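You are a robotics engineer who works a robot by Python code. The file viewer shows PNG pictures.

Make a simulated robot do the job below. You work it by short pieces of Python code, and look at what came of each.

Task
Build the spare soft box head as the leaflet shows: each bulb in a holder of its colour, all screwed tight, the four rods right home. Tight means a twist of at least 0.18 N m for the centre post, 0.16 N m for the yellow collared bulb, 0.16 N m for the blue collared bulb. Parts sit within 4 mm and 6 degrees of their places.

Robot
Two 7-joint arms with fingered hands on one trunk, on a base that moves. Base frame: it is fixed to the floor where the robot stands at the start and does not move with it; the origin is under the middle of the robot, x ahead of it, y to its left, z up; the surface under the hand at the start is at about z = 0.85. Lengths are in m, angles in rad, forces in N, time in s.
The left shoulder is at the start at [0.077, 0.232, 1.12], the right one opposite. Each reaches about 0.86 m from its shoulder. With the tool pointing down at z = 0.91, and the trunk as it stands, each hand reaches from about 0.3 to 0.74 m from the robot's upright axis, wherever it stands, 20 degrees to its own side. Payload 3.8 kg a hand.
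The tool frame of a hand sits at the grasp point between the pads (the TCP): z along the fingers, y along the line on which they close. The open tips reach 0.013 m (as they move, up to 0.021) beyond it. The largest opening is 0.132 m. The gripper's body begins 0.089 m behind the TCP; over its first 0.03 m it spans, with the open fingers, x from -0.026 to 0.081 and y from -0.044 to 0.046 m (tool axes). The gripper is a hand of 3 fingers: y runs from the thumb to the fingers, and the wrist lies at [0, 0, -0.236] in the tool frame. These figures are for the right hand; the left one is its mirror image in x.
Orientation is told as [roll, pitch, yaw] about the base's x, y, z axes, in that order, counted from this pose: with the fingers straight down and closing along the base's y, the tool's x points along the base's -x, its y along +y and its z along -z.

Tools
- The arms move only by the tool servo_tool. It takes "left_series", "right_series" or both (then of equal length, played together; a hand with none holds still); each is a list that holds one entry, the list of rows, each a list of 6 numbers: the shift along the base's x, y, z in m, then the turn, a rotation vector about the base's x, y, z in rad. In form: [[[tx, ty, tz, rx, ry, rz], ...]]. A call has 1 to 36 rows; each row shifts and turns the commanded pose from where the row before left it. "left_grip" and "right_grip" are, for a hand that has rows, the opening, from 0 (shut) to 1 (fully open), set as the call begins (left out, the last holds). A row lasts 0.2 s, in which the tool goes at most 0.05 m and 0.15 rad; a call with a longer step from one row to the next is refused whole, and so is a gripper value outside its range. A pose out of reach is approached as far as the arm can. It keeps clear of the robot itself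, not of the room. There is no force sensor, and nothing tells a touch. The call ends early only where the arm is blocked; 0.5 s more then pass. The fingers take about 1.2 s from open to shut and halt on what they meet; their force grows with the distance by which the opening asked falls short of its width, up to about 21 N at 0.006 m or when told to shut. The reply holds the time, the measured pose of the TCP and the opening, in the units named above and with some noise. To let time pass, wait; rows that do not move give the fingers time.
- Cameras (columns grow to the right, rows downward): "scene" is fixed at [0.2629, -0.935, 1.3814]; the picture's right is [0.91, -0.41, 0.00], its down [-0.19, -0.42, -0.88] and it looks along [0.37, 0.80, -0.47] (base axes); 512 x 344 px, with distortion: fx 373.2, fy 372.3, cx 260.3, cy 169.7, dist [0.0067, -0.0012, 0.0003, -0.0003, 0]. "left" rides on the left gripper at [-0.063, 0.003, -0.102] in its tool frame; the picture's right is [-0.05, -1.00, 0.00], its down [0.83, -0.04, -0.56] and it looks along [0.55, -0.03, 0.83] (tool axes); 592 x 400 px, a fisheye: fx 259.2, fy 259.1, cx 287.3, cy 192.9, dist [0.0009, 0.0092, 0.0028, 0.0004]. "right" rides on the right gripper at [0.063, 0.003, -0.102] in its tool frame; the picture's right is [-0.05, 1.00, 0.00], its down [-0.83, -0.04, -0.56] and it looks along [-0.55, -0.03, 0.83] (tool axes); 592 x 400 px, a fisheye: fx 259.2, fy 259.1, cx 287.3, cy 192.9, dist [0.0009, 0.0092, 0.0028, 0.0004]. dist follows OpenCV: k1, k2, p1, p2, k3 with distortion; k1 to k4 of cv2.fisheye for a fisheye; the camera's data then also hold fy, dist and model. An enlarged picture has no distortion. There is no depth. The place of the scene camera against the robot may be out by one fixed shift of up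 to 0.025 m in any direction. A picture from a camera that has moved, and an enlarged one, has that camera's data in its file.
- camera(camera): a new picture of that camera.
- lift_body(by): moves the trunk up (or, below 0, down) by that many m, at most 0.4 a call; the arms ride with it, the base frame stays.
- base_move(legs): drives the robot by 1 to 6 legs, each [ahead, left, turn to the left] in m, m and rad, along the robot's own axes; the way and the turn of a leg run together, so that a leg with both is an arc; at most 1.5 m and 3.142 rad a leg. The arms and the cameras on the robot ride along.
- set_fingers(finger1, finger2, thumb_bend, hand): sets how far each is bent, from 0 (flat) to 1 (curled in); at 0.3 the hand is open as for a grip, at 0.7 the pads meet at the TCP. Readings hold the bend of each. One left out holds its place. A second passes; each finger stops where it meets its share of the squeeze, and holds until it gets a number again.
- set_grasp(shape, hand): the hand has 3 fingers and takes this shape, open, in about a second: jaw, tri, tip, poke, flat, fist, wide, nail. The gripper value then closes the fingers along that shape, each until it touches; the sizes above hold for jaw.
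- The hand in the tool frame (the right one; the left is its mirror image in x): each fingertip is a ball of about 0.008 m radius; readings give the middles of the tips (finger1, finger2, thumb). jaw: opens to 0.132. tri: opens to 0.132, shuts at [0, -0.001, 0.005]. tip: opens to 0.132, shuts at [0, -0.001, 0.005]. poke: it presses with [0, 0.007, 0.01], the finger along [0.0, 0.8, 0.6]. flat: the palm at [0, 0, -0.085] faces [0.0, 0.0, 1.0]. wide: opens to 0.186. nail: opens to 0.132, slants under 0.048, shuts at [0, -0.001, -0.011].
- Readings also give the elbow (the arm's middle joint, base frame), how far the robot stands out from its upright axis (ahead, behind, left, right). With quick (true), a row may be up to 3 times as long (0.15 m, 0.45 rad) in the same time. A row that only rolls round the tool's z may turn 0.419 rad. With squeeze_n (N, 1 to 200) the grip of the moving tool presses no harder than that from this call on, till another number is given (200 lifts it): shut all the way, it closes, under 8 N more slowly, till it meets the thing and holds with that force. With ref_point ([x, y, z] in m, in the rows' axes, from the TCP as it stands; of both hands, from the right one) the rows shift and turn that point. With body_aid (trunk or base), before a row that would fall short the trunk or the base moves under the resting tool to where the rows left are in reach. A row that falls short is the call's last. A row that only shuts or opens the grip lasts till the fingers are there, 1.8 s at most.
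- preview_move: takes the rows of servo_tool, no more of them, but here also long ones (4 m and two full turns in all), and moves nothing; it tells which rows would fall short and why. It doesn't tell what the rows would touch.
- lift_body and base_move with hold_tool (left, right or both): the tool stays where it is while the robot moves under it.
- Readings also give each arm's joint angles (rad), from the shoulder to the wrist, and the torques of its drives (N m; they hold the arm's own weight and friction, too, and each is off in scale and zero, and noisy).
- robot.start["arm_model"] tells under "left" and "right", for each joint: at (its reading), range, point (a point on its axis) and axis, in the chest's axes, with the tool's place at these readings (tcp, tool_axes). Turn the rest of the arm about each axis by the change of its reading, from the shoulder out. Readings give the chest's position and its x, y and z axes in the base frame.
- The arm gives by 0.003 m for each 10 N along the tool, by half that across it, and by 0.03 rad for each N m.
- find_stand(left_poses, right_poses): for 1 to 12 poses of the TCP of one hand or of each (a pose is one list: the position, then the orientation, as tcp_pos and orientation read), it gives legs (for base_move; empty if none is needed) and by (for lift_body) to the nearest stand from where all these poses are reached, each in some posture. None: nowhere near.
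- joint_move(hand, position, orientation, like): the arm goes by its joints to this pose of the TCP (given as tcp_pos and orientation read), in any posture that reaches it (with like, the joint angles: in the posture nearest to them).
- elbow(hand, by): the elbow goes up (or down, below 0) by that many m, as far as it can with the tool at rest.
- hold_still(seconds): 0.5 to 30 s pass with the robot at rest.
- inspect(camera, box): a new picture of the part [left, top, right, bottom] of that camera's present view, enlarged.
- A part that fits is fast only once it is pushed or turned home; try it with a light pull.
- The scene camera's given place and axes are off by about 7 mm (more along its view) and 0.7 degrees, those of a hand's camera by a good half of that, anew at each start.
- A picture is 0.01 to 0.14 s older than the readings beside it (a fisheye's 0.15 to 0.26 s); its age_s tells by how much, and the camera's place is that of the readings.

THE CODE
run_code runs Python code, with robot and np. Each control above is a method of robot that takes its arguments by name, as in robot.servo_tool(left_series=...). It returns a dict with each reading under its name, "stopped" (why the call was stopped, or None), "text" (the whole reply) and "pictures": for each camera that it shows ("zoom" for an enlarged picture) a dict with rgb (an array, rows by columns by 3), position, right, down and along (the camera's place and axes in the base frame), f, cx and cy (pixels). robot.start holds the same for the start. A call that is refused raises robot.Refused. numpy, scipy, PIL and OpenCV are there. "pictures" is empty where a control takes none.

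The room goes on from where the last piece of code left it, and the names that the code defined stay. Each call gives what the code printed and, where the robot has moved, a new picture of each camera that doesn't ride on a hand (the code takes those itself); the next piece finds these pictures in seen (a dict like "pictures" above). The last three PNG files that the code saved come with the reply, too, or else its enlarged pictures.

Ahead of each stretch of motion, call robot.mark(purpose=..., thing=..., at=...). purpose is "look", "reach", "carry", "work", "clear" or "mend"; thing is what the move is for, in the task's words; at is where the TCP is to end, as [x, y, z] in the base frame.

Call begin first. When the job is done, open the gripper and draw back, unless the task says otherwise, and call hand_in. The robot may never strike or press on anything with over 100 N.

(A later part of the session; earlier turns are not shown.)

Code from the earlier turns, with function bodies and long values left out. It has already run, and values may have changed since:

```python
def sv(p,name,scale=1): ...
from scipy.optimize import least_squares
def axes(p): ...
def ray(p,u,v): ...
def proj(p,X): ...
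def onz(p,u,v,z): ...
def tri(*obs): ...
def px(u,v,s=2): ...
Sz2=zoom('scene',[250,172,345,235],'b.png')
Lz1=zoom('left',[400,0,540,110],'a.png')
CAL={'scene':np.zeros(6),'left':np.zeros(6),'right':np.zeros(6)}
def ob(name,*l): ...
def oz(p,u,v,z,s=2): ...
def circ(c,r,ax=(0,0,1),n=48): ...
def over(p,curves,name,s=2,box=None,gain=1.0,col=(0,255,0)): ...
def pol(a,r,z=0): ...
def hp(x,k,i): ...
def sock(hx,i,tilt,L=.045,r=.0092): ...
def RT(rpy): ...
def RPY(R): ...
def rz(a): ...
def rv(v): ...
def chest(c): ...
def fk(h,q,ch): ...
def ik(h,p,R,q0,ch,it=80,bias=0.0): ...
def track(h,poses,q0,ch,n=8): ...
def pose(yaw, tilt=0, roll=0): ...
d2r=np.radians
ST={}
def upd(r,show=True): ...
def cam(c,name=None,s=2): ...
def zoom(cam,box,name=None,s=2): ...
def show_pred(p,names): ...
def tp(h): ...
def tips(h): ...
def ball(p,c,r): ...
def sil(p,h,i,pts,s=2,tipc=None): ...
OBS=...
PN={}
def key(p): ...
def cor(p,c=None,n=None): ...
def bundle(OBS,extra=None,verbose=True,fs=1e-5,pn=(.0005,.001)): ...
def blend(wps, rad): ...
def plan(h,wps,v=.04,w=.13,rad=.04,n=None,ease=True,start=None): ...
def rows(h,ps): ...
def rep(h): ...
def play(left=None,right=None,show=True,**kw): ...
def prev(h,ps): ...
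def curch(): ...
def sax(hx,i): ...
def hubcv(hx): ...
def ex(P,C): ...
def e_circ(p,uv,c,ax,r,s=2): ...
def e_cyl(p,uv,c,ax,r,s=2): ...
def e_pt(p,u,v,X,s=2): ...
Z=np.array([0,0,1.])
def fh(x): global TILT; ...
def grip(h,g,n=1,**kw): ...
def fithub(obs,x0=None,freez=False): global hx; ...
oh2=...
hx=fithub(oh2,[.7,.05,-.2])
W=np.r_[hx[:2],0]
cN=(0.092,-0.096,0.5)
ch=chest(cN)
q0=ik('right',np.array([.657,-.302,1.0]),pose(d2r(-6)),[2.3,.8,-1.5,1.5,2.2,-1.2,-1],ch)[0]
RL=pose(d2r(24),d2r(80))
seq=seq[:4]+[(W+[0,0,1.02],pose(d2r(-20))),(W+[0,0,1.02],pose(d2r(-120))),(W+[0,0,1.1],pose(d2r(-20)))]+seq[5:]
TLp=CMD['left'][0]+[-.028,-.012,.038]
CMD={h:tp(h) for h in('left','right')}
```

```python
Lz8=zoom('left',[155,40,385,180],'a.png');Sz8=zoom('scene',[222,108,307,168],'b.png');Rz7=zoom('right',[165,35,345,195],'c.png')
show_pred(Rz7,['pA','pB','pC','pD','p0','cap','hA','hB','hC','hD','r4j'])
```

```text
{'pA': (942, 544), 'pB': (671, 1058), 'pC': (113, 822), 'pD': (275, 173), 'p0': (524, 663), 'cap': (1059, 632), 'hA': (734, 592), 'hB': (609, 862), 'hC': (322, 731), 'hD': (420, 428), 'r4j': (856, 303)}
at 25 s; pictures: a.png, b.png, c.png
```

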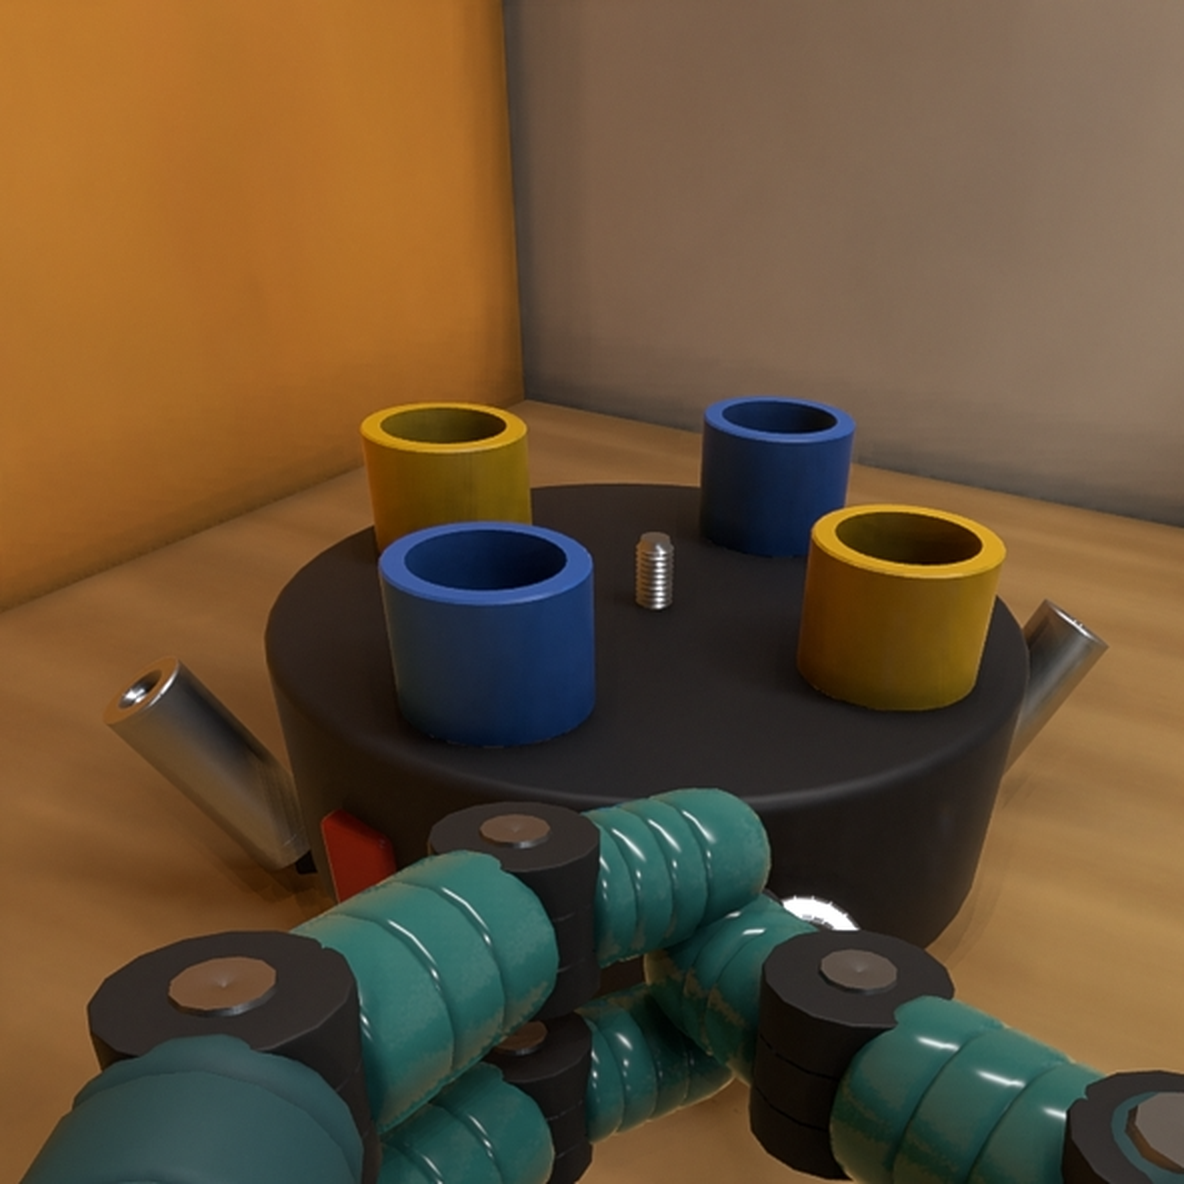

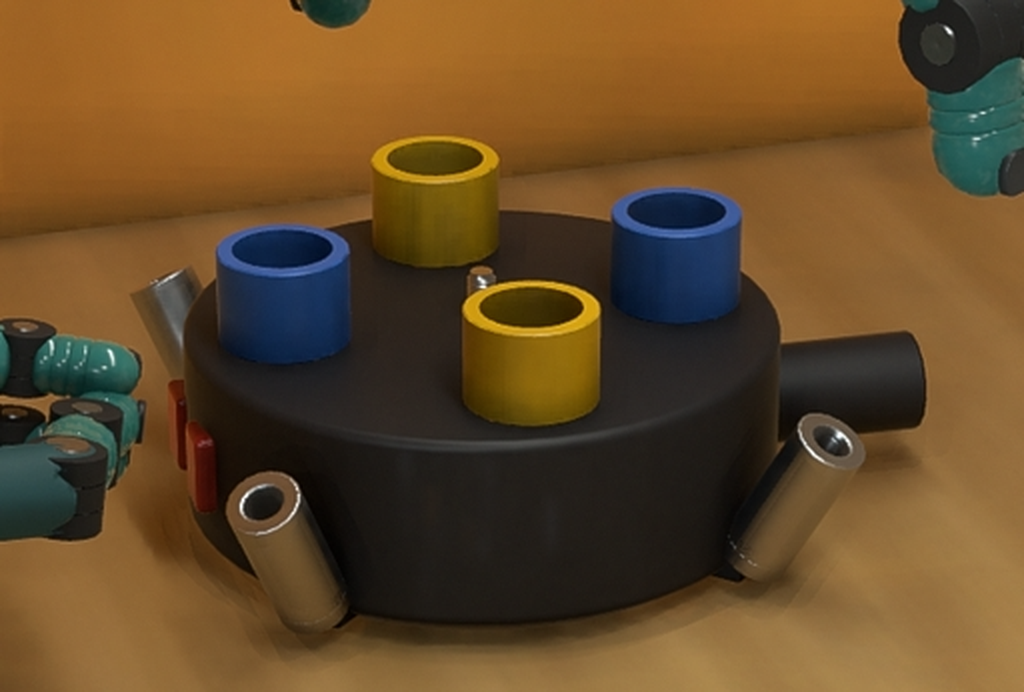

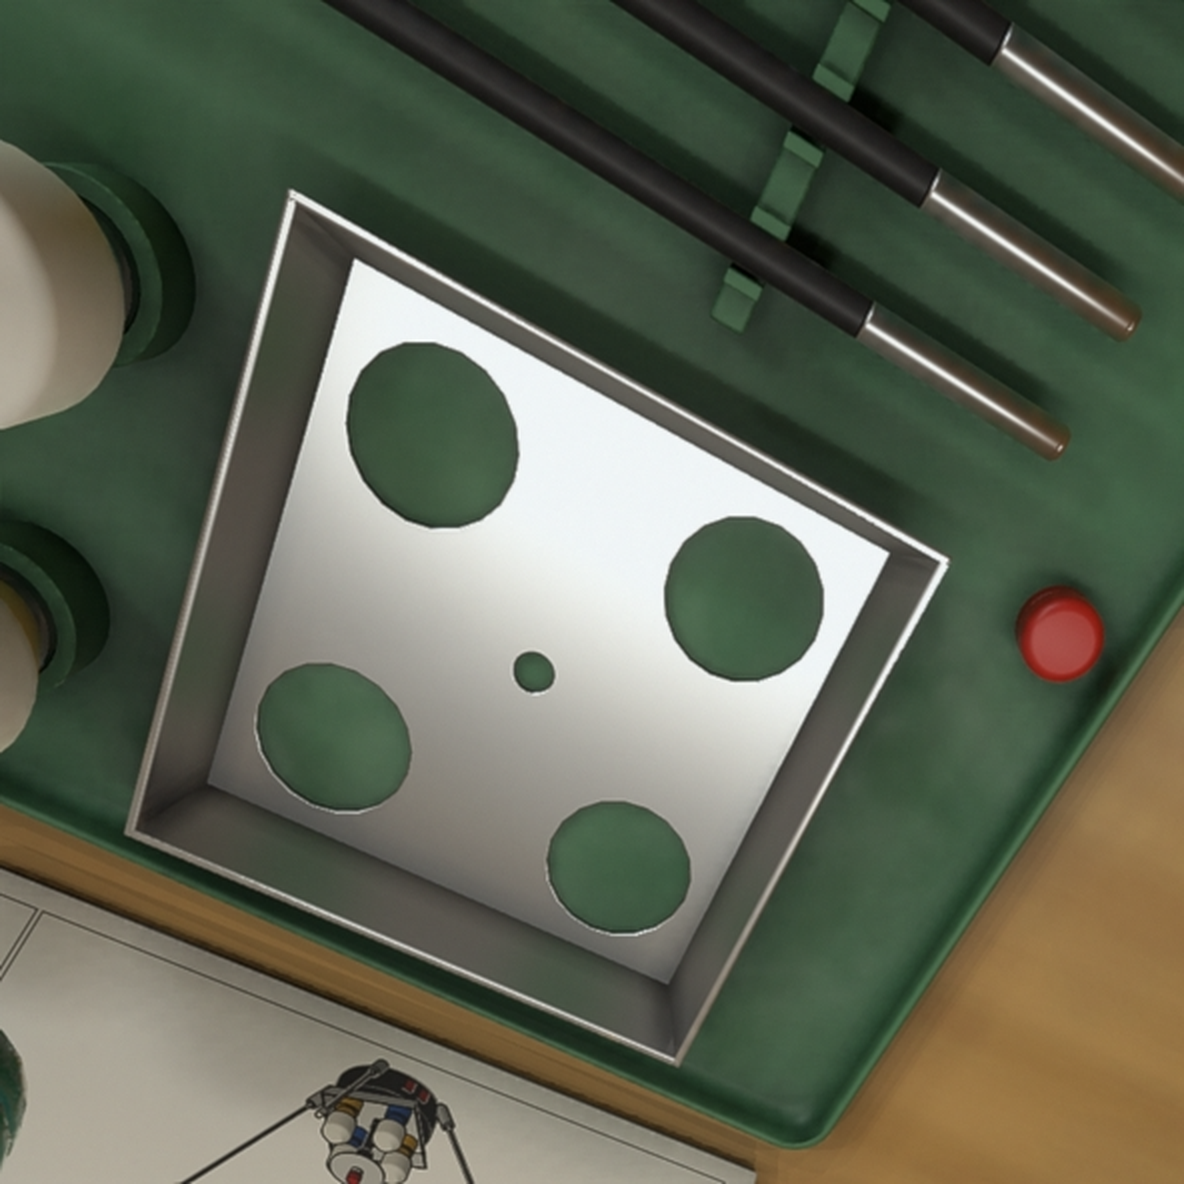

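```python
ob('pA',(Rz7,949,561));ob('pB',(Rz7,679,1067));ob('pC',(Rz7,124,834));ob('pD',(Rz7,290,190));ob('p0',(Rz7,534,672));ob('hA',(Rz7,744,599));ob('hB',(Rz7,618,868));ob('hC',(Rz7,333,739));ob('hD',(Rz7,432,436));ob('cap',(Rz7,1062,641));ob('r4j',(Rz7,866,319));ob('r4t',(Rz7,1061,445))
oh3=[(Lz8,486,558,'H',2),(Lz8,907,538,'H',3),(Lz8,443,424,'H',1),(Lz8,779,416,'H',0),(Lz8,142,691,'M',1),(Lz8,1078,624,'M',3),(Lz8,654,538,'S',0)]
for p,u,v,k,i in oh2+oh3: ob('w%s%d'%(k,i),(p,u,v))
ex0=ex
def ex(P,C): return ex0(P,C)+[(P[a][2]-P[b][2])/.0002 for a,b in [('wH0','HBn'),('wH1','HBn'),('wH2','HBn'),('wH3','HBn'),('wM1','Snr'),('wM2','Snr'),('wM3','Snr'),('wS0','stud')]]
P,C,N=bundle(OBS,ex,True,pn=(.0015,.002))
```

```text
pA [ 0.5927 -0.2208  0.8816] [0.3, 0.3, 0.4, 0.5, 0.8, 0.9]
pB [ 0.7383 -0.2372  0.8816] [0.1, 0.4, 0.1, 0.3, 0.2, 0.6]
pC [ 0.7215 -0.3836  0.8818] [0.3, 0.5, 0.1, 0.7, 0.8]
pD [ 0.576  -0.3666  0.8816] [0.4, 0.0, 0.4, 0.2, 0.2, 0.1]
p0 [ 0.6574 -0.3021  0.8572] [0.6, 0.4, 0.1, 0.3, 0.2]
hA [ 0.6233 -0.2593  0.8575] [0.8, 0.3, 0.9, 0.7, 0.7]
hB [ 0.7004 -0.2682  0.8575] [0.1, 0.4, 0.6, 0.6, 0.2, 0.5]
hC [ 0.6918 -0.3453  0.8573] [0.1, 0.3, 0.6, 0.2, 0.3]
hD [ 0.6147 -0.3365  0.8574] [1.1, 0.5, 0.8, 0.5, 0.8]
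cap [ 0.6029 -0.1853  0.8674] [0.6, 0.9, 0.6, 0.7, 0.5, 0.6]
r4j [ 0.5572 -0.2545  0.8735] [0.3, 0.3, 0.6, 0.2, 0.2]
r4t [ 0.5641 -0.2054  0.8722] [0.5, 0.4, 0.8, 0.2, 0.3, 0.6]
r1j [ 0.4801 -0.2434  0.8735] [0.2, 0.2, 0.4, 0.2]
r1t [ 0.4874 -0.1951  0.8723] [0.7, 0.3, 0.3, 0.1, 0.5]
r4w [ 0.5233 -0.4921  0.8735] [0.2, 0.1, 0.6, 0.7]
r1w [ 0.4466 -0.481   0.8734] [0.7, 0.3, 0.7]
r1e [ 0.4423 -0.5104  0.8739] [0.1, 0.1]
post [ 0.6754 -0.5736  0.9866] [0.2, 0.2, 0.3, 0.4]
disc [ 0.5944 -0.5583  0.8677] [0.2, 0.2, 0.4]
b1 [ 0.5945 -0.4815  0.9477] [0.6, 1.1, 0.2]
b2 [ 0.6045 -0.4073  0.9476] [0.2, 0.6, 0.4]
y1 [ 0.6718 -0.4921  0.9474] [0.2, 0.4, 0.4]
y2 [ 0.6835 -0.419   0.9476] [1.2, 0.5, 0.3]
HBn [0.732  0.1181 0.9365] [0.1, 0.5, 0.3]
HYl [0.7973 0.1589 0.9366] [0.3, 0.5, 0.1]
stud [0.7849 0.1056 0.9242] [0.8, 0.4, 0.9]
Snl [0.7284 0.1969 0.8989] [0.3, 0.6, 0.1]
Snr [0.695  0.0485 0.899 ] [0.6, 0.3, 0.4]
tD [ 0.5798 -0.3874  1.121 ] [0.3, 0.2]
tP [ 0.5721 -0.3763  1.1521] [0.3, 0.3]
fD [ 0.5028 -0.2684  1.1209] [0.4, 0.3]
HYn [0.7734 0.0527 0.9365] [0.2, 0.2]
HBf [0.8388 0.0938 0.9365] [0.1, 0.2]
Sfr [0.8427 0.0149 0.899 ] [0.2, 0.2]
wH2 [0.6448 0.0578 0.9365] [0.2, 0.1, 0.2]
wH3 [ 0.689  -0.0062  0.9365] [0.2, 0.2, 0.3]
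wH1 [0.7081 0.1011 0.9365] [0.1, 0.0, 0.1]
wH0 [0.7525 0.0374 0.9364] [0.2, 0.1, 0.1]
wM2 [ 0.6102 -0.0133  0.899 ] [0.2, 0.1]
wM1 [0.6376 0.1357 0.899 ] [0.0, 0.0]
wM3 [ 0.7591 -0.0417  0.8989] [0.2, 0.1, 0.1]
wS0 [0.6984 0.0476 0.9242] [0.1, 0.2, 0.2]
cost 94.68603193913776 rad [0.0074 0.0087] sil [-0.2 -0.1 -0.2 -0.2 -0.1 -0.3  0.1  0.4  0.6  0.7  0.  -0.1 -0.2  0.1  0.2 -0.9 -0.1  0.8 -0.7  0.6 -0.9 -0.2  0.3  0.8 -0.1  0.5 -0.  -0.3 -0.2 -0.1 -0.
  0.8  0.6  0.2  0.1 -0.3  0.1  0.1 -0.1 -0.2 -0.2 -0.4 -0.2  0.1  0.6  0.2 -0.9]
scene [-0.0005  0.0079 -0.0045 -0.0123 -0.0126  0.0009  0.    ]
left [-0.0005  0.0014 -0.0017 -0.0015 -0.0013  0.0044 -0.    ]
right [ 0.004   0.0004  0.0008  0.0019  0.0028  0.0091 -0.    ]
left [-0.0003 -0.0003 -0.0007  0.0015  0.0003 -0.0004]
left [ 0.0005 -0.0004 -0.001   0.0005  0.0006 -0.0004]
left [-0.0009  0.0011  0.0003 -0.0013 -0.0011 -0.0001]
left [0.0002 0.0002 0.0004 0.0003 0.0006 0.0015]
left [ 0.0003 -0.0002  0.0005 -0.001  -0.0006 -0.0001]
right [ 0.0006  0.0005  0.0019 -0.0004 -0.0004  0.0008]
right [0.0013 0.0004 0.0001 0.0001 0.0005 0.0001]
right [-0.0009 -0.0009 -0.0017  0.0005  0.0001 -0.0003]
at 25 s; pictures: none, as the robot has not moved
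```

```python
CAL.update(C);PN.update(N)
hx[[4,6,7]]=P['wH0'][2],P['wM1'][2],P['wS0'][2];hx[3]=.0548
hx=fithub(oh2+oh3);W=np.r_[hx[:2],0]
pc=np.mean([P[k] for k in('pA','pB','pC','pD','hA','hB','hC','hD')],0);pyaw=np.arctan2(*(P['pB']-P['pA']+P['pC']-P['pD'])[[1,0]]);print(pc,np.degrees(pyaw))
ux=pol(pyaw,1)
print('rim corner',tri((cor(Lz1),*px(503,157)),(cor(Sz2),*px(728,67)),(cor(Rz7),*px(815,1143))))
for X in (oz(Lz1,800,277,.868),oz(Rz7,400,975,.868),P['r4j'],P['r4w']):print((X-pc)@ux)
print('hole r',np.linalg.norm(oz(Rz7,665,599,.8574)-oz(Rz7,823,599,.8574))/2,np.linalg.norm(oz(Rz7,513,672,.8574)-oz(Rz7,555,672,.8574))/2)
Rp=pose(pyaw+np.pi/2);Tp=np.r_[pc[:2],1.03]
qt=ik('right',Tp,Rp,[2.25,1.9,-1.85,1.9,1.8,-1.6,-2.0],curch());print(qt)
qa=np.array(ST['right_joint angles'])
for s_ in np.linspace(0,1,7):
    t,R,pts,_=fk('right',qa+(qt[0]-qa)*s_,curch());print(t,R[:,2],pts[3])
```

```text
hub [ 0.6985  0.0474 -0.1852  0.    ] -10.609230592122767 res [0.3 0.3 0.1 0.1 0.4 0.1 0.4 0.3 0.  0.3 0.2 0.1 0.1 0.2 0.1 0.3 0.2 0.1 0.1 0.2 0.5 0.3]
[ 0.6573 -0.3022  0.8695] -6.527964539709049
rim corner (array([ 0.7575, -0.1934,  0.8713]), [0.0033, 0.0021, 0.0028])
0.09015769386990896
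0.08924106488166403
-0.10488437012469574
-0.11159126683968781
hole r 0.01894122722200133 0.005165910045695705
(array([ 2.399 ,  1.8879, -1.7146,  1.8752,  1.9065, -1.7254, -2.1344]), 6.646487578321108e-06, array([ 0.4522, -0.5127,  1.2109]))
[ 0.6029 -0.2507  1.1029] [-0.0003  0.001  -1.    ] [ 0.4192 -0.4806  1.2853]
[ 0.6176 -0.2901  1.0988] [ 0.0301  0.0269 -0.9992] [ 0.4061 -0.5046  1.269 ]
[ 0.6283 -0.3154  1.0847] [ 0.033   0.0587 -0.9978] [ 0.4035 -0.5216  1.2474]
[ 0.6372 -0.3249  1.0656] [ 0.0189  0.0827 -0.9964] [ 0.4104 -0.53    1.2265]
[ 0.645  -0.3215  1.0474] [ 0.0001  0.0853 -0.9964] [ 0.4238 -0.5299  1.2115]
[ 0.6516 -0.3114  1.0347] [-0.0101  0.0581 -0.9983] [ 0.4393 -0.5231  1.2059]
[ 0.6573 -0.3022  1.03  ] [ 0. -0. -1.] [ 0.4522 -0.5127  1.2109]
at 25 s; pictures: none, as the robot has not moved
```

```python
Rp=pose(pyaw);Tp=np.r_[pc[:2],1.0]
qt=ik('right',Tp,Rp,[2.25,1.9,-1.85,1.9,1.8,-1.6,-.6],curch());print(qt)
robot.mark(purpose='reach',thing='reflector pan',at=[pc[0],pc[1],.873])
r=upd(robot.joint_move(hand='right',position=Tp.tolist(),orientation=RPY(Rp).tolist(),like=qt[0].tolist()),False)
CMD['right']=(Tp,Rp);rep('right')
r=upd(robot.set_grasp(shape='wide',hand='right'))
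R6=cam('right','a.png')
```

```text
(array([ 2.3546,  1.9016, -1.7547,  1.9175,  1.8784, -1.6407, -0.5616]), 9.096458186463885e-05, array([ 0.4501, -0.5157,  1.2065]))
right t 29.3 tcp [ 0.6577 -0.302   1.0004] err mm [0.4 0.2 0.4] mrad [3. 1. 2.] w 0.1319 
   q [1.691, 1.887, -1.086, 1.908, 1.901, -1.646, -0.557] tq [7.02, 4.6, 5.4, -1.02, -0.03, 0.05, 0.05] elb [0.4522, -0.5174, 1.2033]
time_s: 30.2
left_tcp_pos: [0.568, -0.0074, 0.9281]
left_orientation: [0.001, -1.396, 0.335]
left_gripper_width: 0.0
left_shape: jaw
left_bend: [0.73, 0.73, 0.72]
left_fingertips: [[-0.0117, 0.0011, 0.004], [0.0123, 0.0003, 0.0025], [-0.0004, -0.0033, 0.0017]]
left_joint angles: [2.496, -0.04, -2.049, 1.955, -2.381, 1.784, 1.115]
left_joint torques: [10.26, 9.27, 2.53, -1.65, -0.4, 1.12, -0.06]
left_elbow: [0.3751, 0.0843, 1.2136]
right_tcp_pos: [0.6577, -0.3021, 1.0001]
right_orientation: [0.003, 0.001, -0.112]
right_gripper_width: 0.1844
right_shape: wide
right_bend: [0.03, 0.03, 0.0]
right_fingertips: [[0.0118, 0.1007, -0.0124], [-0.012, 0.1014, -0.0116], [0.0, -0.1014, -0.0147]]
right_joint angles: [1.689, 1.887, -1.086, 1.908, 1.901, -1.646, -0.557]
right_joint torques: [7.64, 4.79, 5.56, -1.22, 0.02, -0.01, 0.07]
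right_elbow: [0.4522, -0.5174, 1.2033]
trunk travel left (down, up): [-0.404, 0.077]
robot x, y, heading: [0.1026, -0.0846, 0.423]
stands out: [0.488, 0.28, 0.316, 0.613]
chest position: [0.1338, -0.0682, 1.1048]
chest axes: [[0.839, 0.3748, -0.3945], [-0.4079, 0.913, 0.0], [0.3602, 0.1609, 0.9189]]
at 30 s; pictures: scene, a.png
```

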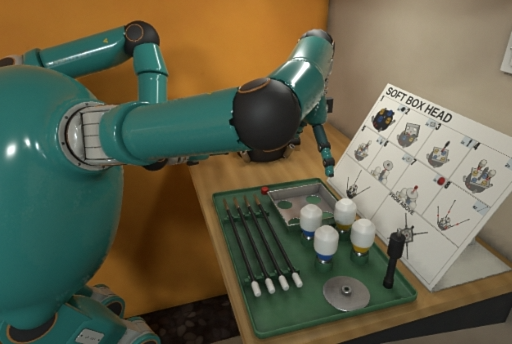

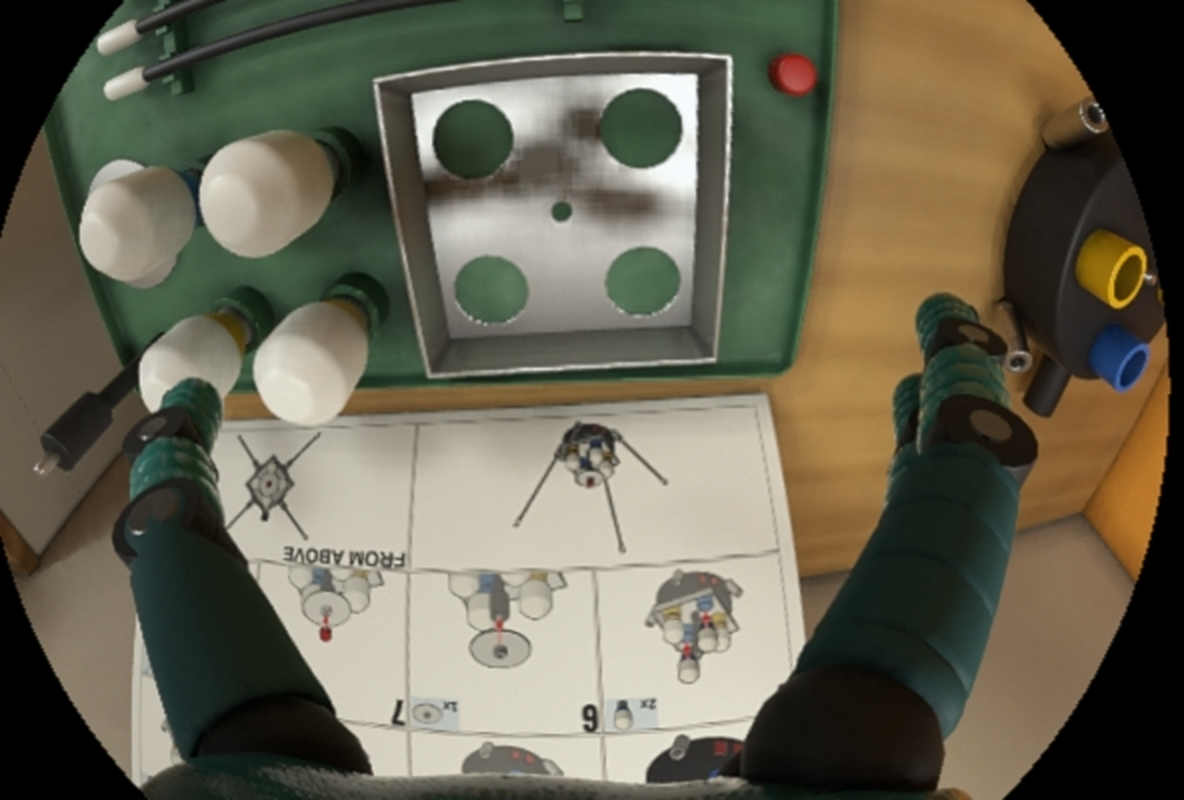

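```python
Rz8=zoom('right',[175,15,385,200])
def pancv(c,yaw,z0):
    cv=[circ(np.r_[c[:2],z0]+pol(yaw+np.pi/4+i*np.pi/2,.0548),.0192) for i in range(4)]+[circ(np.r_[c[:2],z0],.0052)]
    k=[np.r_[c[:2],z0+.0243]+pol(yaw+np.pi/4+i*np.pi/2,.0735*2**.5) for i in range(5)]
    return cv+[np.linspace(k[i],k[i+1],12) for i in range(4)]
over(Rz8,pancv(pc,pyaw,.8574),'a.png')
r=play(right=plan('right',[(np.r_[pc[:2],.90],Rp)],v=.03),right_grip=.86);print(ST['right_fingertips'])
R7=cam('right','b.png');Sz9=zoom('scene',[260,150,370,245],'c.png')
```

```text
{"right joints allow a turn about the tool's z of": [3.491, -2.443]}
right t 31.6 tcp [ 0.6568 -0.3009  0.8992] err mm [-0.5  1.3 -0.8] mrad [3. 1. 2.] w 0.1602 
   q [1.503, 1.868, -1.189, 1.986, 1.785, -1.363, -0.536] tq [7.55, 6.66, 5.55, -0.36, -0.03, 0.0, 0.08] elb [0.4582, -0.5184, 1.1876]
[[0.0121, 0.0871, -0.0028], [-0.0124, 0.0871, -0.0034], [0.0, -0.0891, -0.006]]
at 32 s; pictures: scene, a.png, b.png, c.png
```

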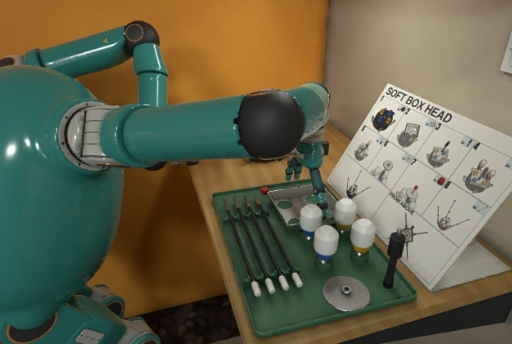

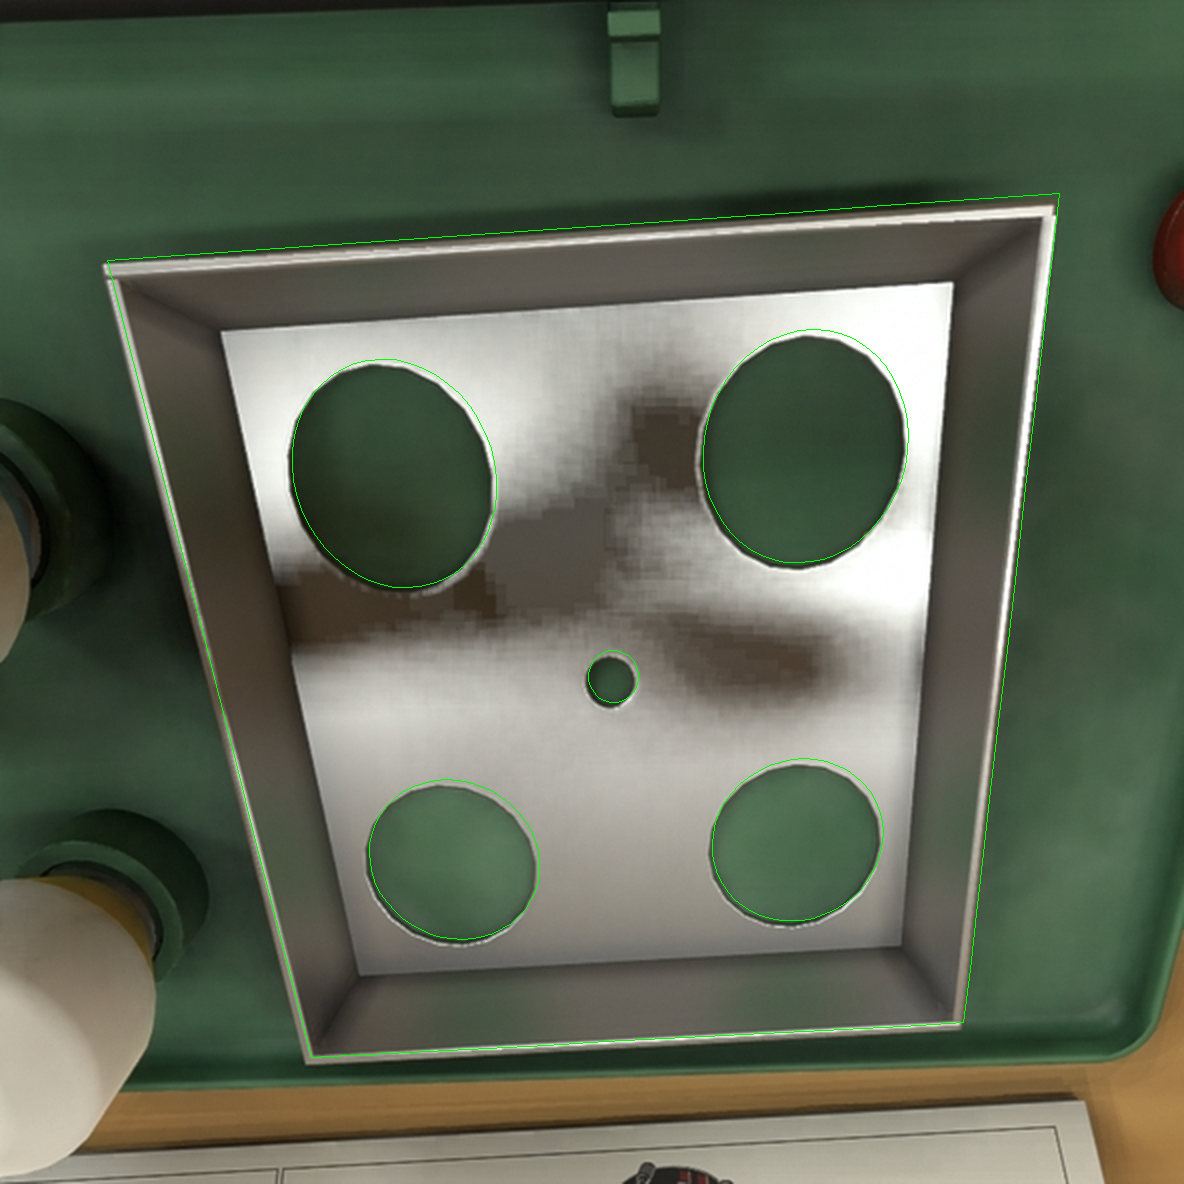

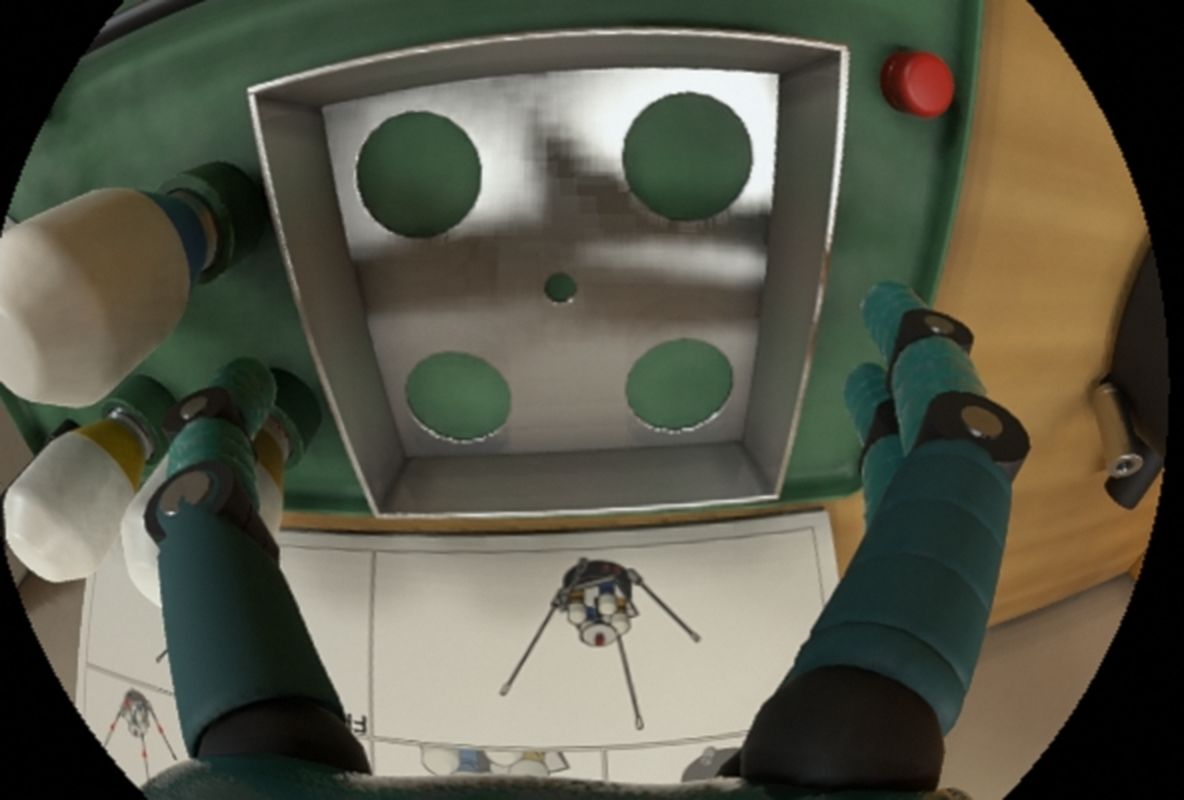

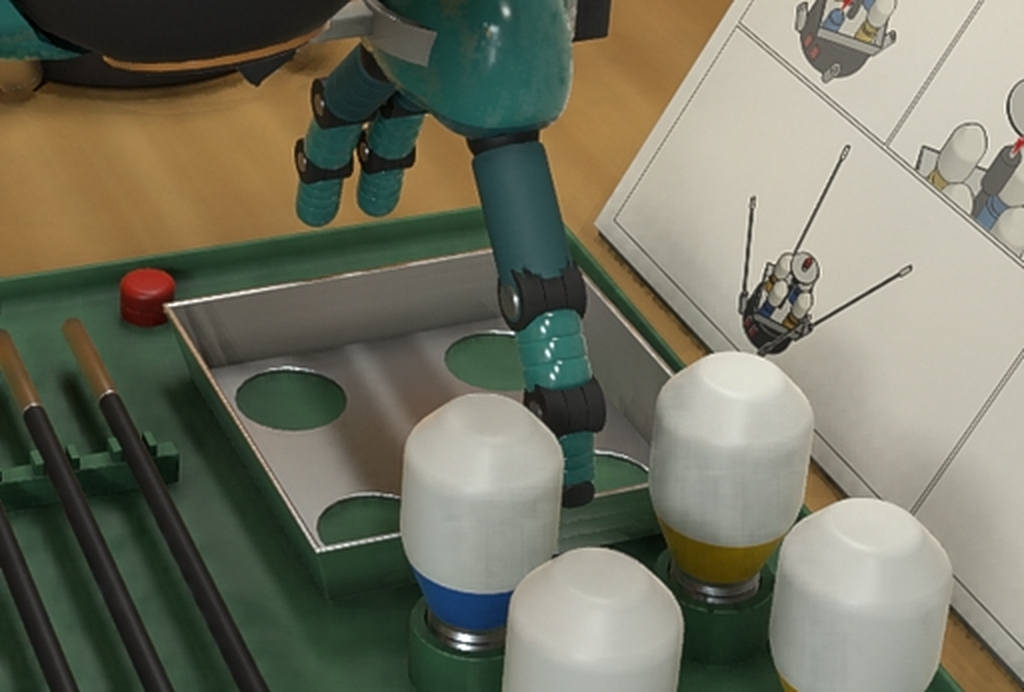

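```python
r=play(right=plan('right',[(np.r_[pc[:2],.872],Rp)],v=.02))
r=grip('right',.5,squeeze_n=15);print(ST['right_fingertips'])
R8=cam('right','a.png')
```

```text
{"right joints allow a turn about the tool's z of": [3.491, -2.443]}
right t 32.6 tcp [ 0.6574 -0.302   0.8722] err mm [0.1 0.2 0.2] mrad [3. 1. 2.] w 0.1625 
   q [1.454, 1.845, -1.215, 1.986, 1.745, -1.295, -0.529] tq [7.27, 7.03, 5.28, -0.35, -0.05, 0.04, 0.11] elb [0.4623, -0.5166, 1.1842]
{"right joints allow a turn about the tool's z of": [3.491, -2.443]}
right t 33.9 tcp [ 0.6569 -0.3012  0.8732] err mm [-0.4  1.   1.2] mrad [4. 1. 2.] w 0.1491 
   q [1.456, 1.847, -1.213, 1.988, 1.747, -1.295, -0.529] tq [6.79, 7.23, 4.54, -0.79, -0.01, -0.36, 0.01] elb [0.4623, -0.5166, 1.1842]
[[0.0125, 0.0805, 0.0011], [-0.012, 0.0818, 0.001], [-0.0006, -0.0822, 0.0002]]
at 34 s; pictures: scene, a.png
```

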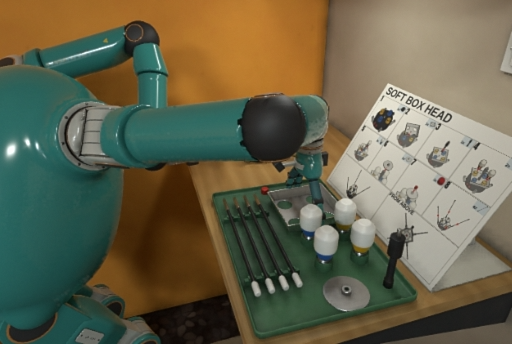

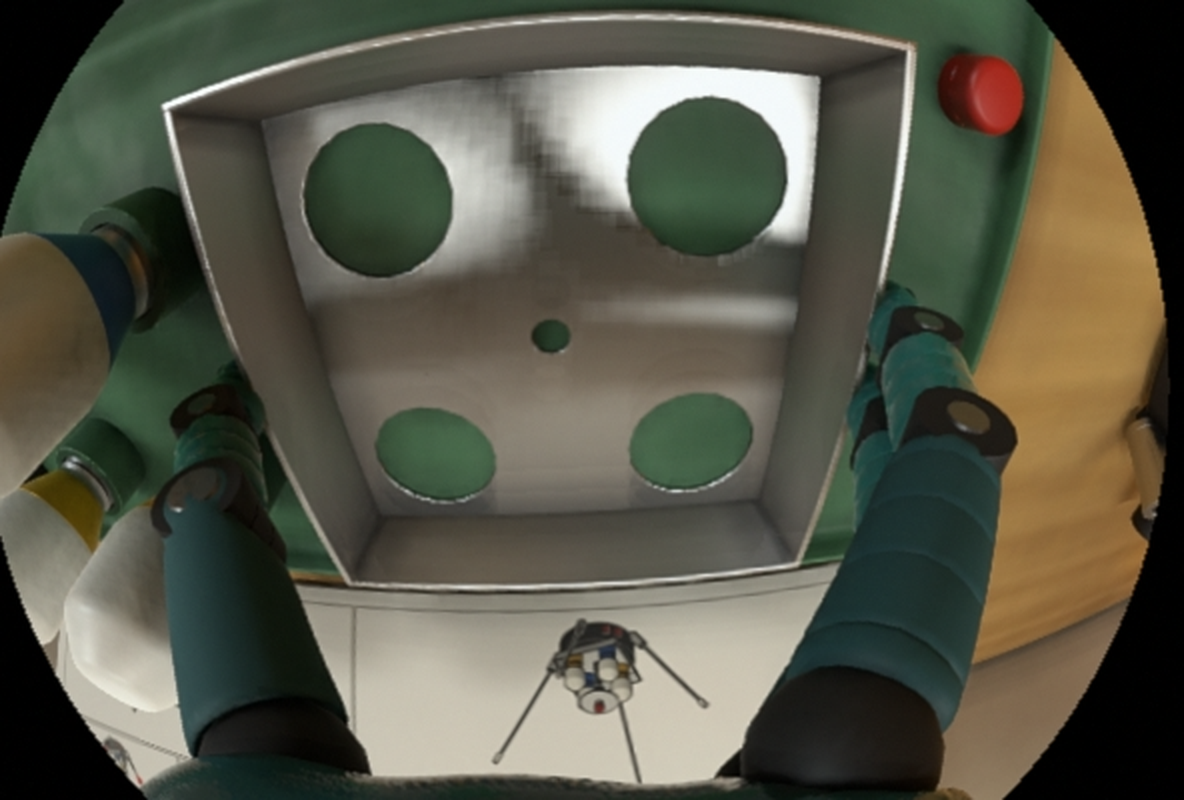

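```python
Rp2=pose(hx[2]+np.pi/4)
wps=[(np.r_[pc[:2],.93]+[.001,.006,0],Rp),([.685,-.2,.995],Rp),(W+[0,-.02,.995],Rp2),(W+[0,0,.963],Rp2)]
ps=plan('right',wps,v=.04,rad=[.03,.06,.025]);print(len(ps));prev('right',ps)
robot.mark(purpose='carry',thing='reflector pan',at=(W+[0,0,.9265]).tolist())
r=play(right=ps);print(ST['right_fingertips'])
R9=cam('right','a.png');Lz9=zoom('left',[155,20,385,180],'b.png');Sz9=zoom('scene',[215,95,315,168],'c.png')
```

```text
13
every row is in reach
right fingertips at the last pose, as now bent (base frame): [[0.643, 0.108, 0.962], [0.662, 0.121, 0.962], [0.745, -0.02, 0.963]]
{"right joints allow a turn about the tool's z of": [3.84, -2.094]}
right t 37.0 tcp [0.6973 0.0461 0.9629] err mm [-1.2 -1.3 -0.1] mrad [-1.  2.  1.] w 0.1486 
   q [1.951, 0.833, -1.169, 1.279, 1.628, -1.738, -0.866] tq [18.14, 4.82, 6.05, 0.59, -0.04, 0.05, 0.1] elb [0.5904, -0.229, 1.1508]
[[0.0125, 0.0805, 0.0011], [-0.012, 0.0818, 0.001], [-0.0006, -0.0822, 0.0002]]
at 37 s; pictures: scene, a.png, b.png, c.png
```

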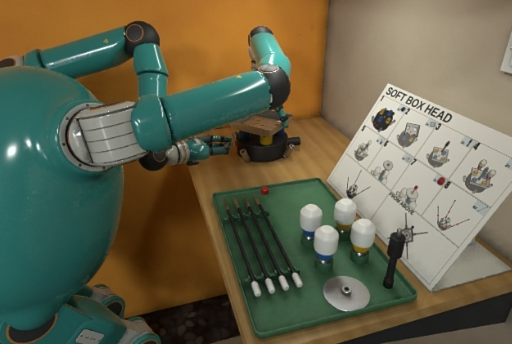

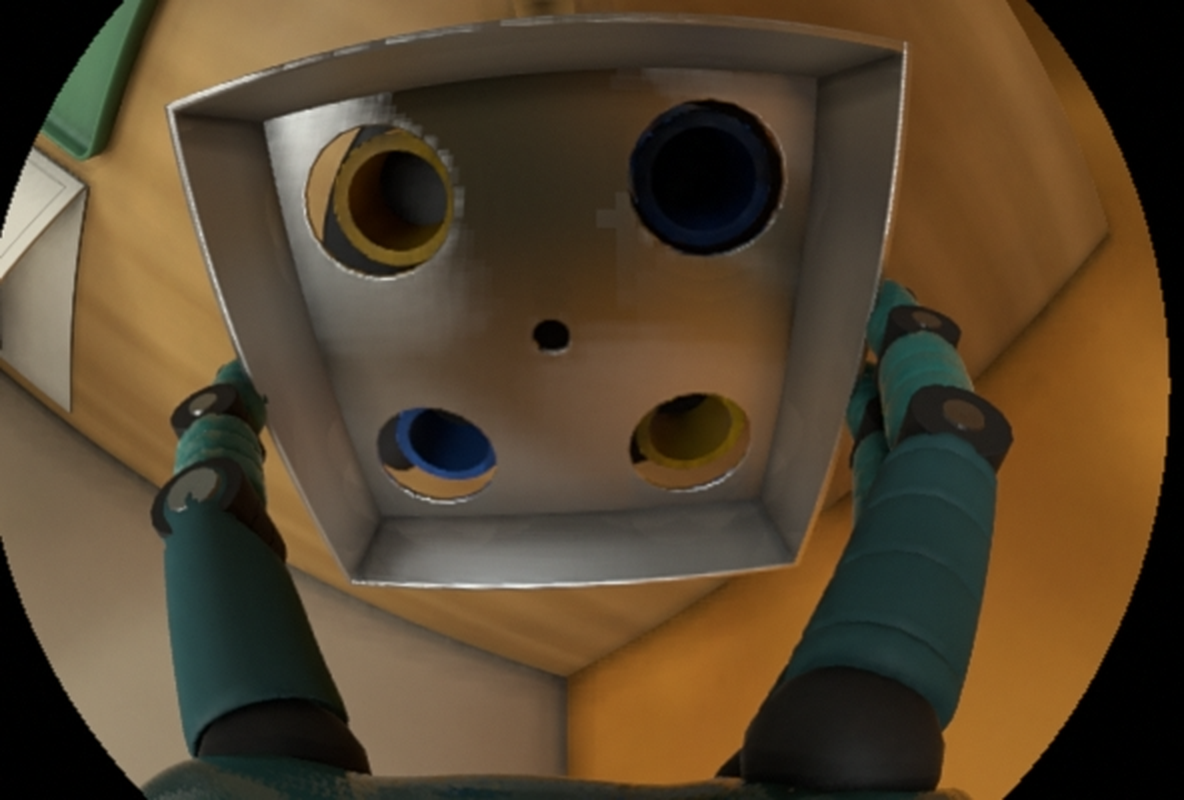

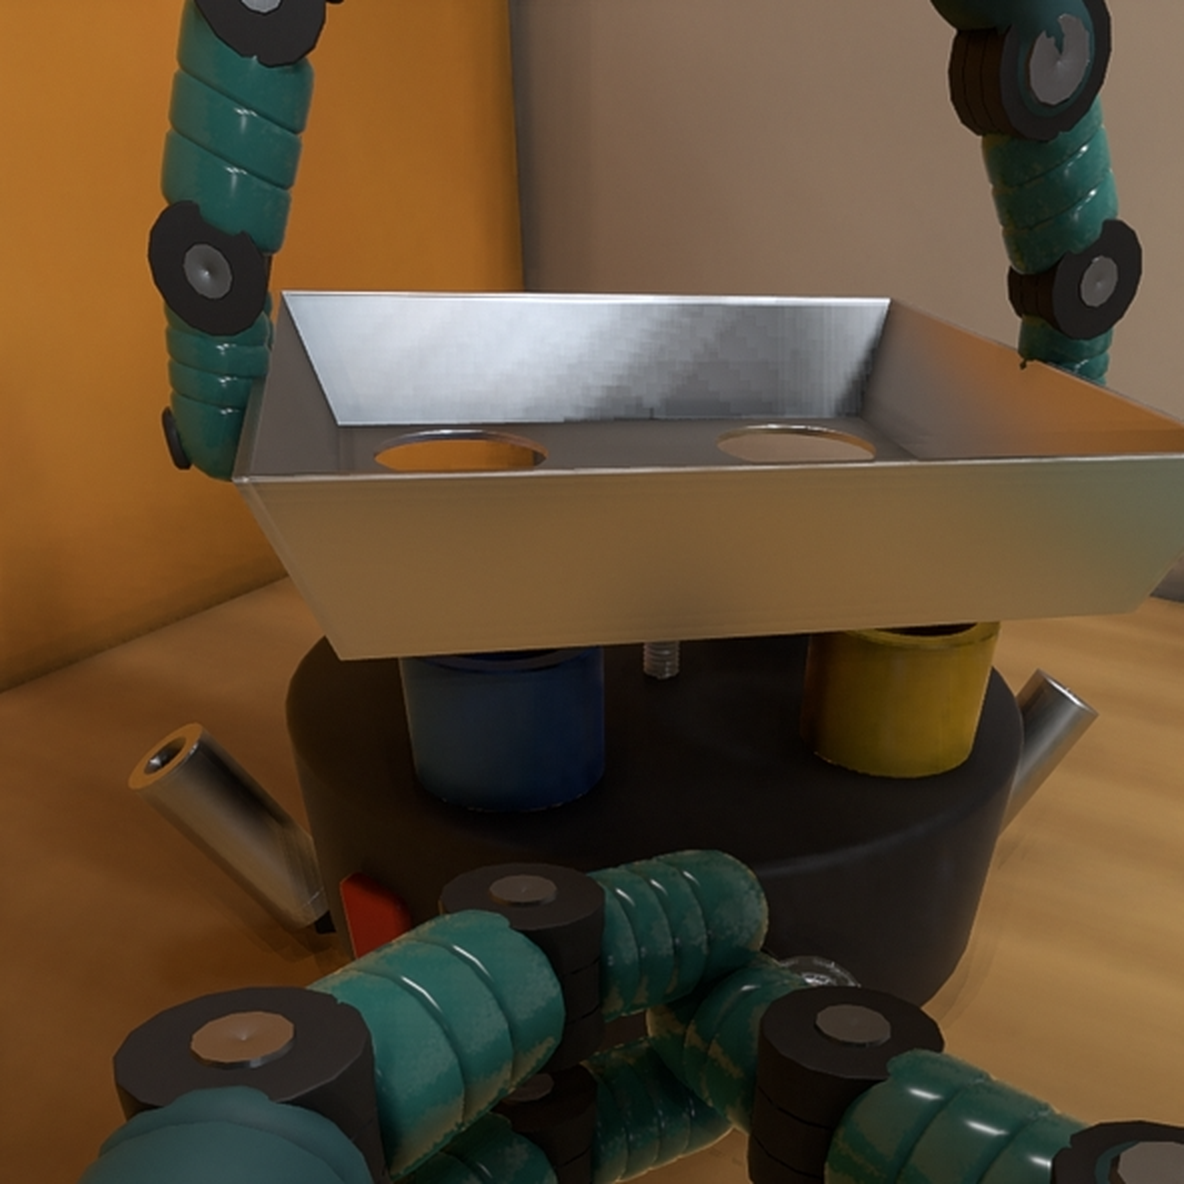

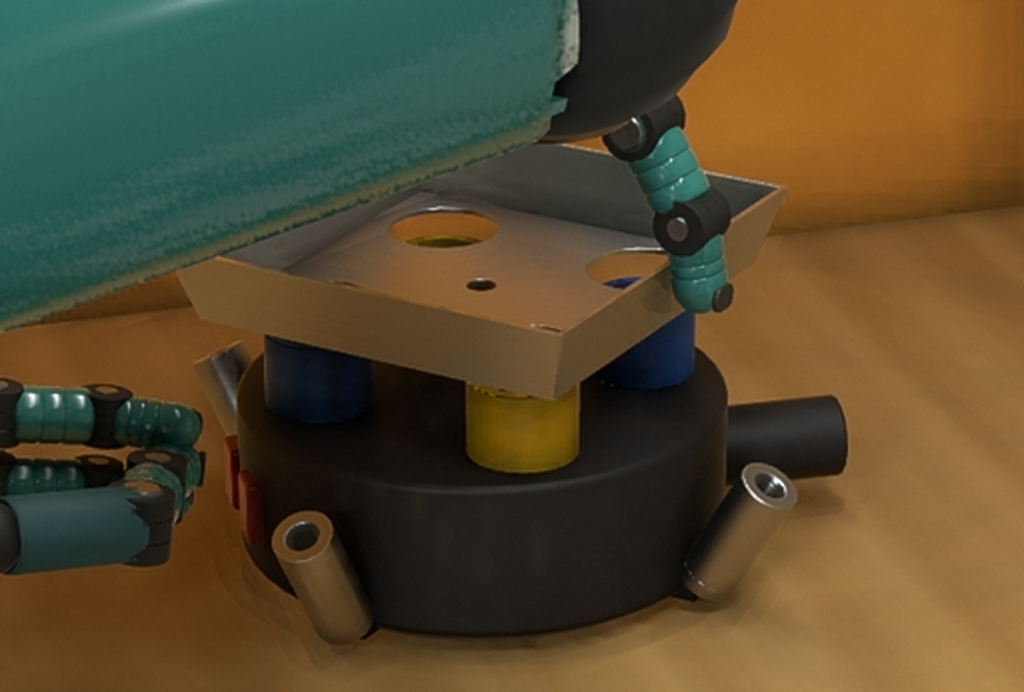

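```python
def gam(p,name,s=2,g=1.8,box=None): over(p,[],name,s,box,g)
Rz9=zoom('right',[148,45,400,255]);gam(Rz9,'a.png',2,1.8)
```

```text
at 37 s; pictures: a.png
```

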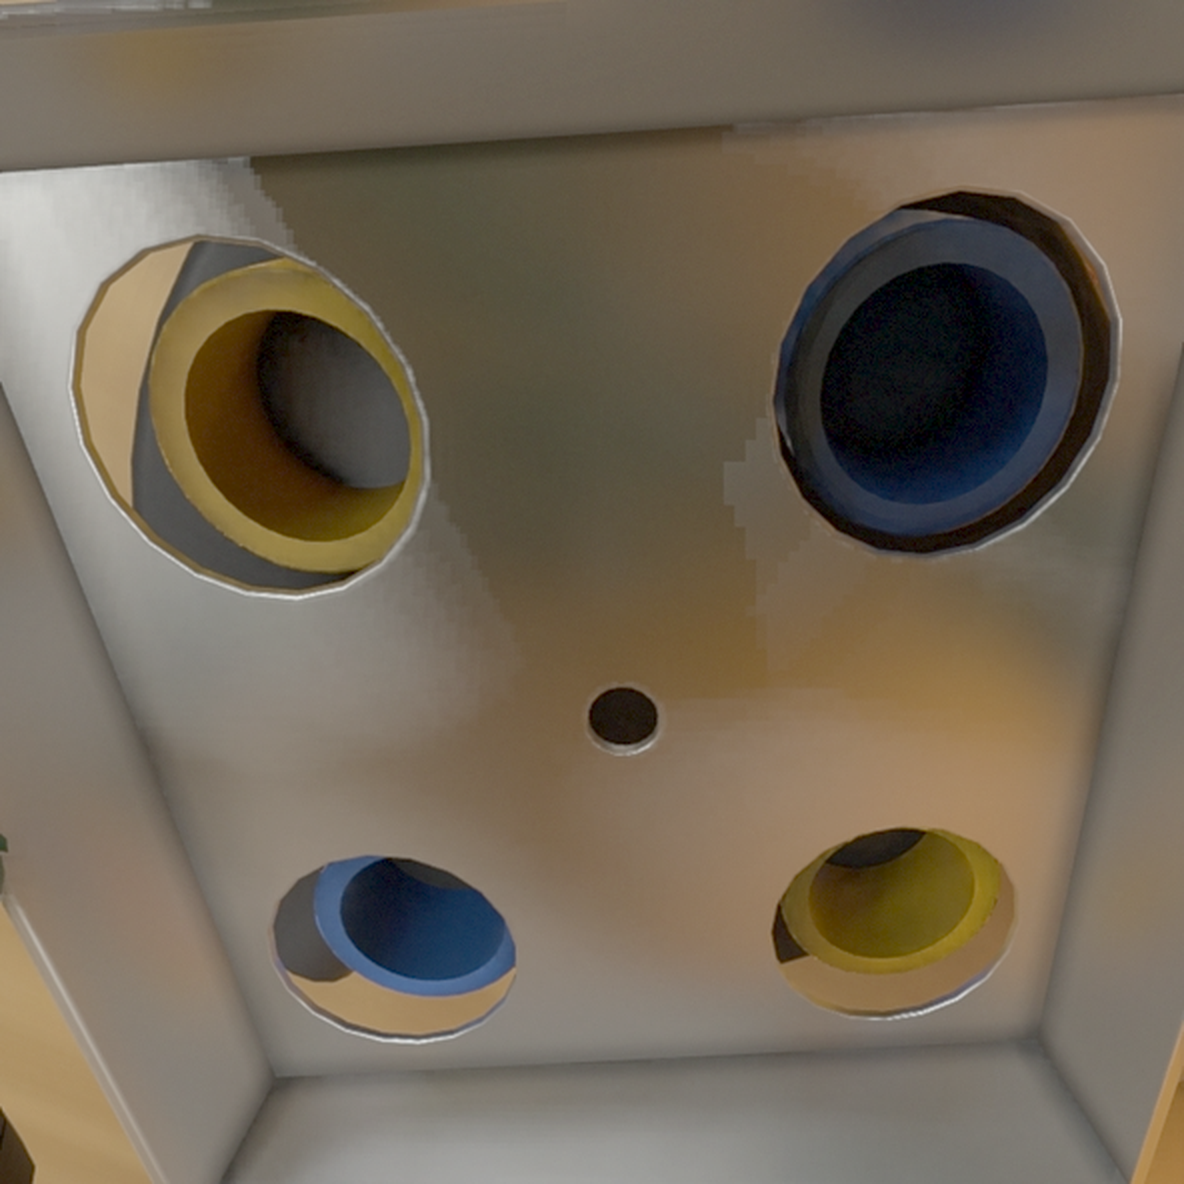

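```python
def fit4(p,pts,r,z0,tilt=False,cen=None):
    def f(y):
        R=rv([y[5],y[6],0]) if tilt else np.eye(3);o=[]
        for i,uv in pts.items():o+=e_circ(p,uv,y[:3]+R@pol(y[3]+i*np.pi/2,.0548),R@Z,y[4])
        return np.r_[np.array(o)*1e3,y[5:]*.01]
    s=least_squares(f,np.r_[W[:2],z0,hx[2],r,0,0],x_scale=1e-3);print(s.x,np.degrees(s.x[3]),np.abs(s.fun).max());return s.x
ph={3:[(70,385),(200,236),(429,450),(290,598),(130,520),(350,290)],2:[(775,405),(965,188),(1121,330),(915,556),(1050,505),(835,250)],0:[(270,930),(518,965),(415,1043),(375,855)],1:[(771,935),(1018,900),(880,1019),(915,827)]}
hh={3:[(185,405),(275,311),(410,450),(320,541),(215,490)],2:[(821,400),(945,263),(1047,360),(925,504)],0:[(341,915),(435,981),(504,935)],1:[(810,905),(882,958),(974,885)]}
a=fit4(Rz9,ph,.0192,.948);b=fit4(Rz9,hh,.0135,.9365);a2_=fit4(Rz9,ph,.0192,.948,True);b2_=fit4(Rz9,hh,.0135,.9365,True);print((b-a)*1e3,(b2_-a2_)*1e3)
```

```text
[ 0.6978  0.0447  0.9489 -0.185   0.0191  0.      0.    ] -10.601861391147636 0.54016713545936
[ 0.6988  0.0472  0.9381 -0.1788  0.0135  0.      0.    ] -10.245435670170066 0.21830702101647873
[ 0.6977  0.0449  0.9487 -0.1881  0.0191 -0.0105 -0.0142] -10.77519070480351 0.3385681954172252
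[ 0.6988  0.0472  0.9381 -0.1793  0.0135 -0.0027 -0.0009] -10.275173362799304 0.19095489327710385
[  1.0172   2.472  -10.7436   6.2208  -5.6349   0.       0.    ] [  1.0668   2.343  -10.579    8.7269  -5.6433   7.7504  13.3277]
at 37 s; pictures: none, as the robot has not moved
```

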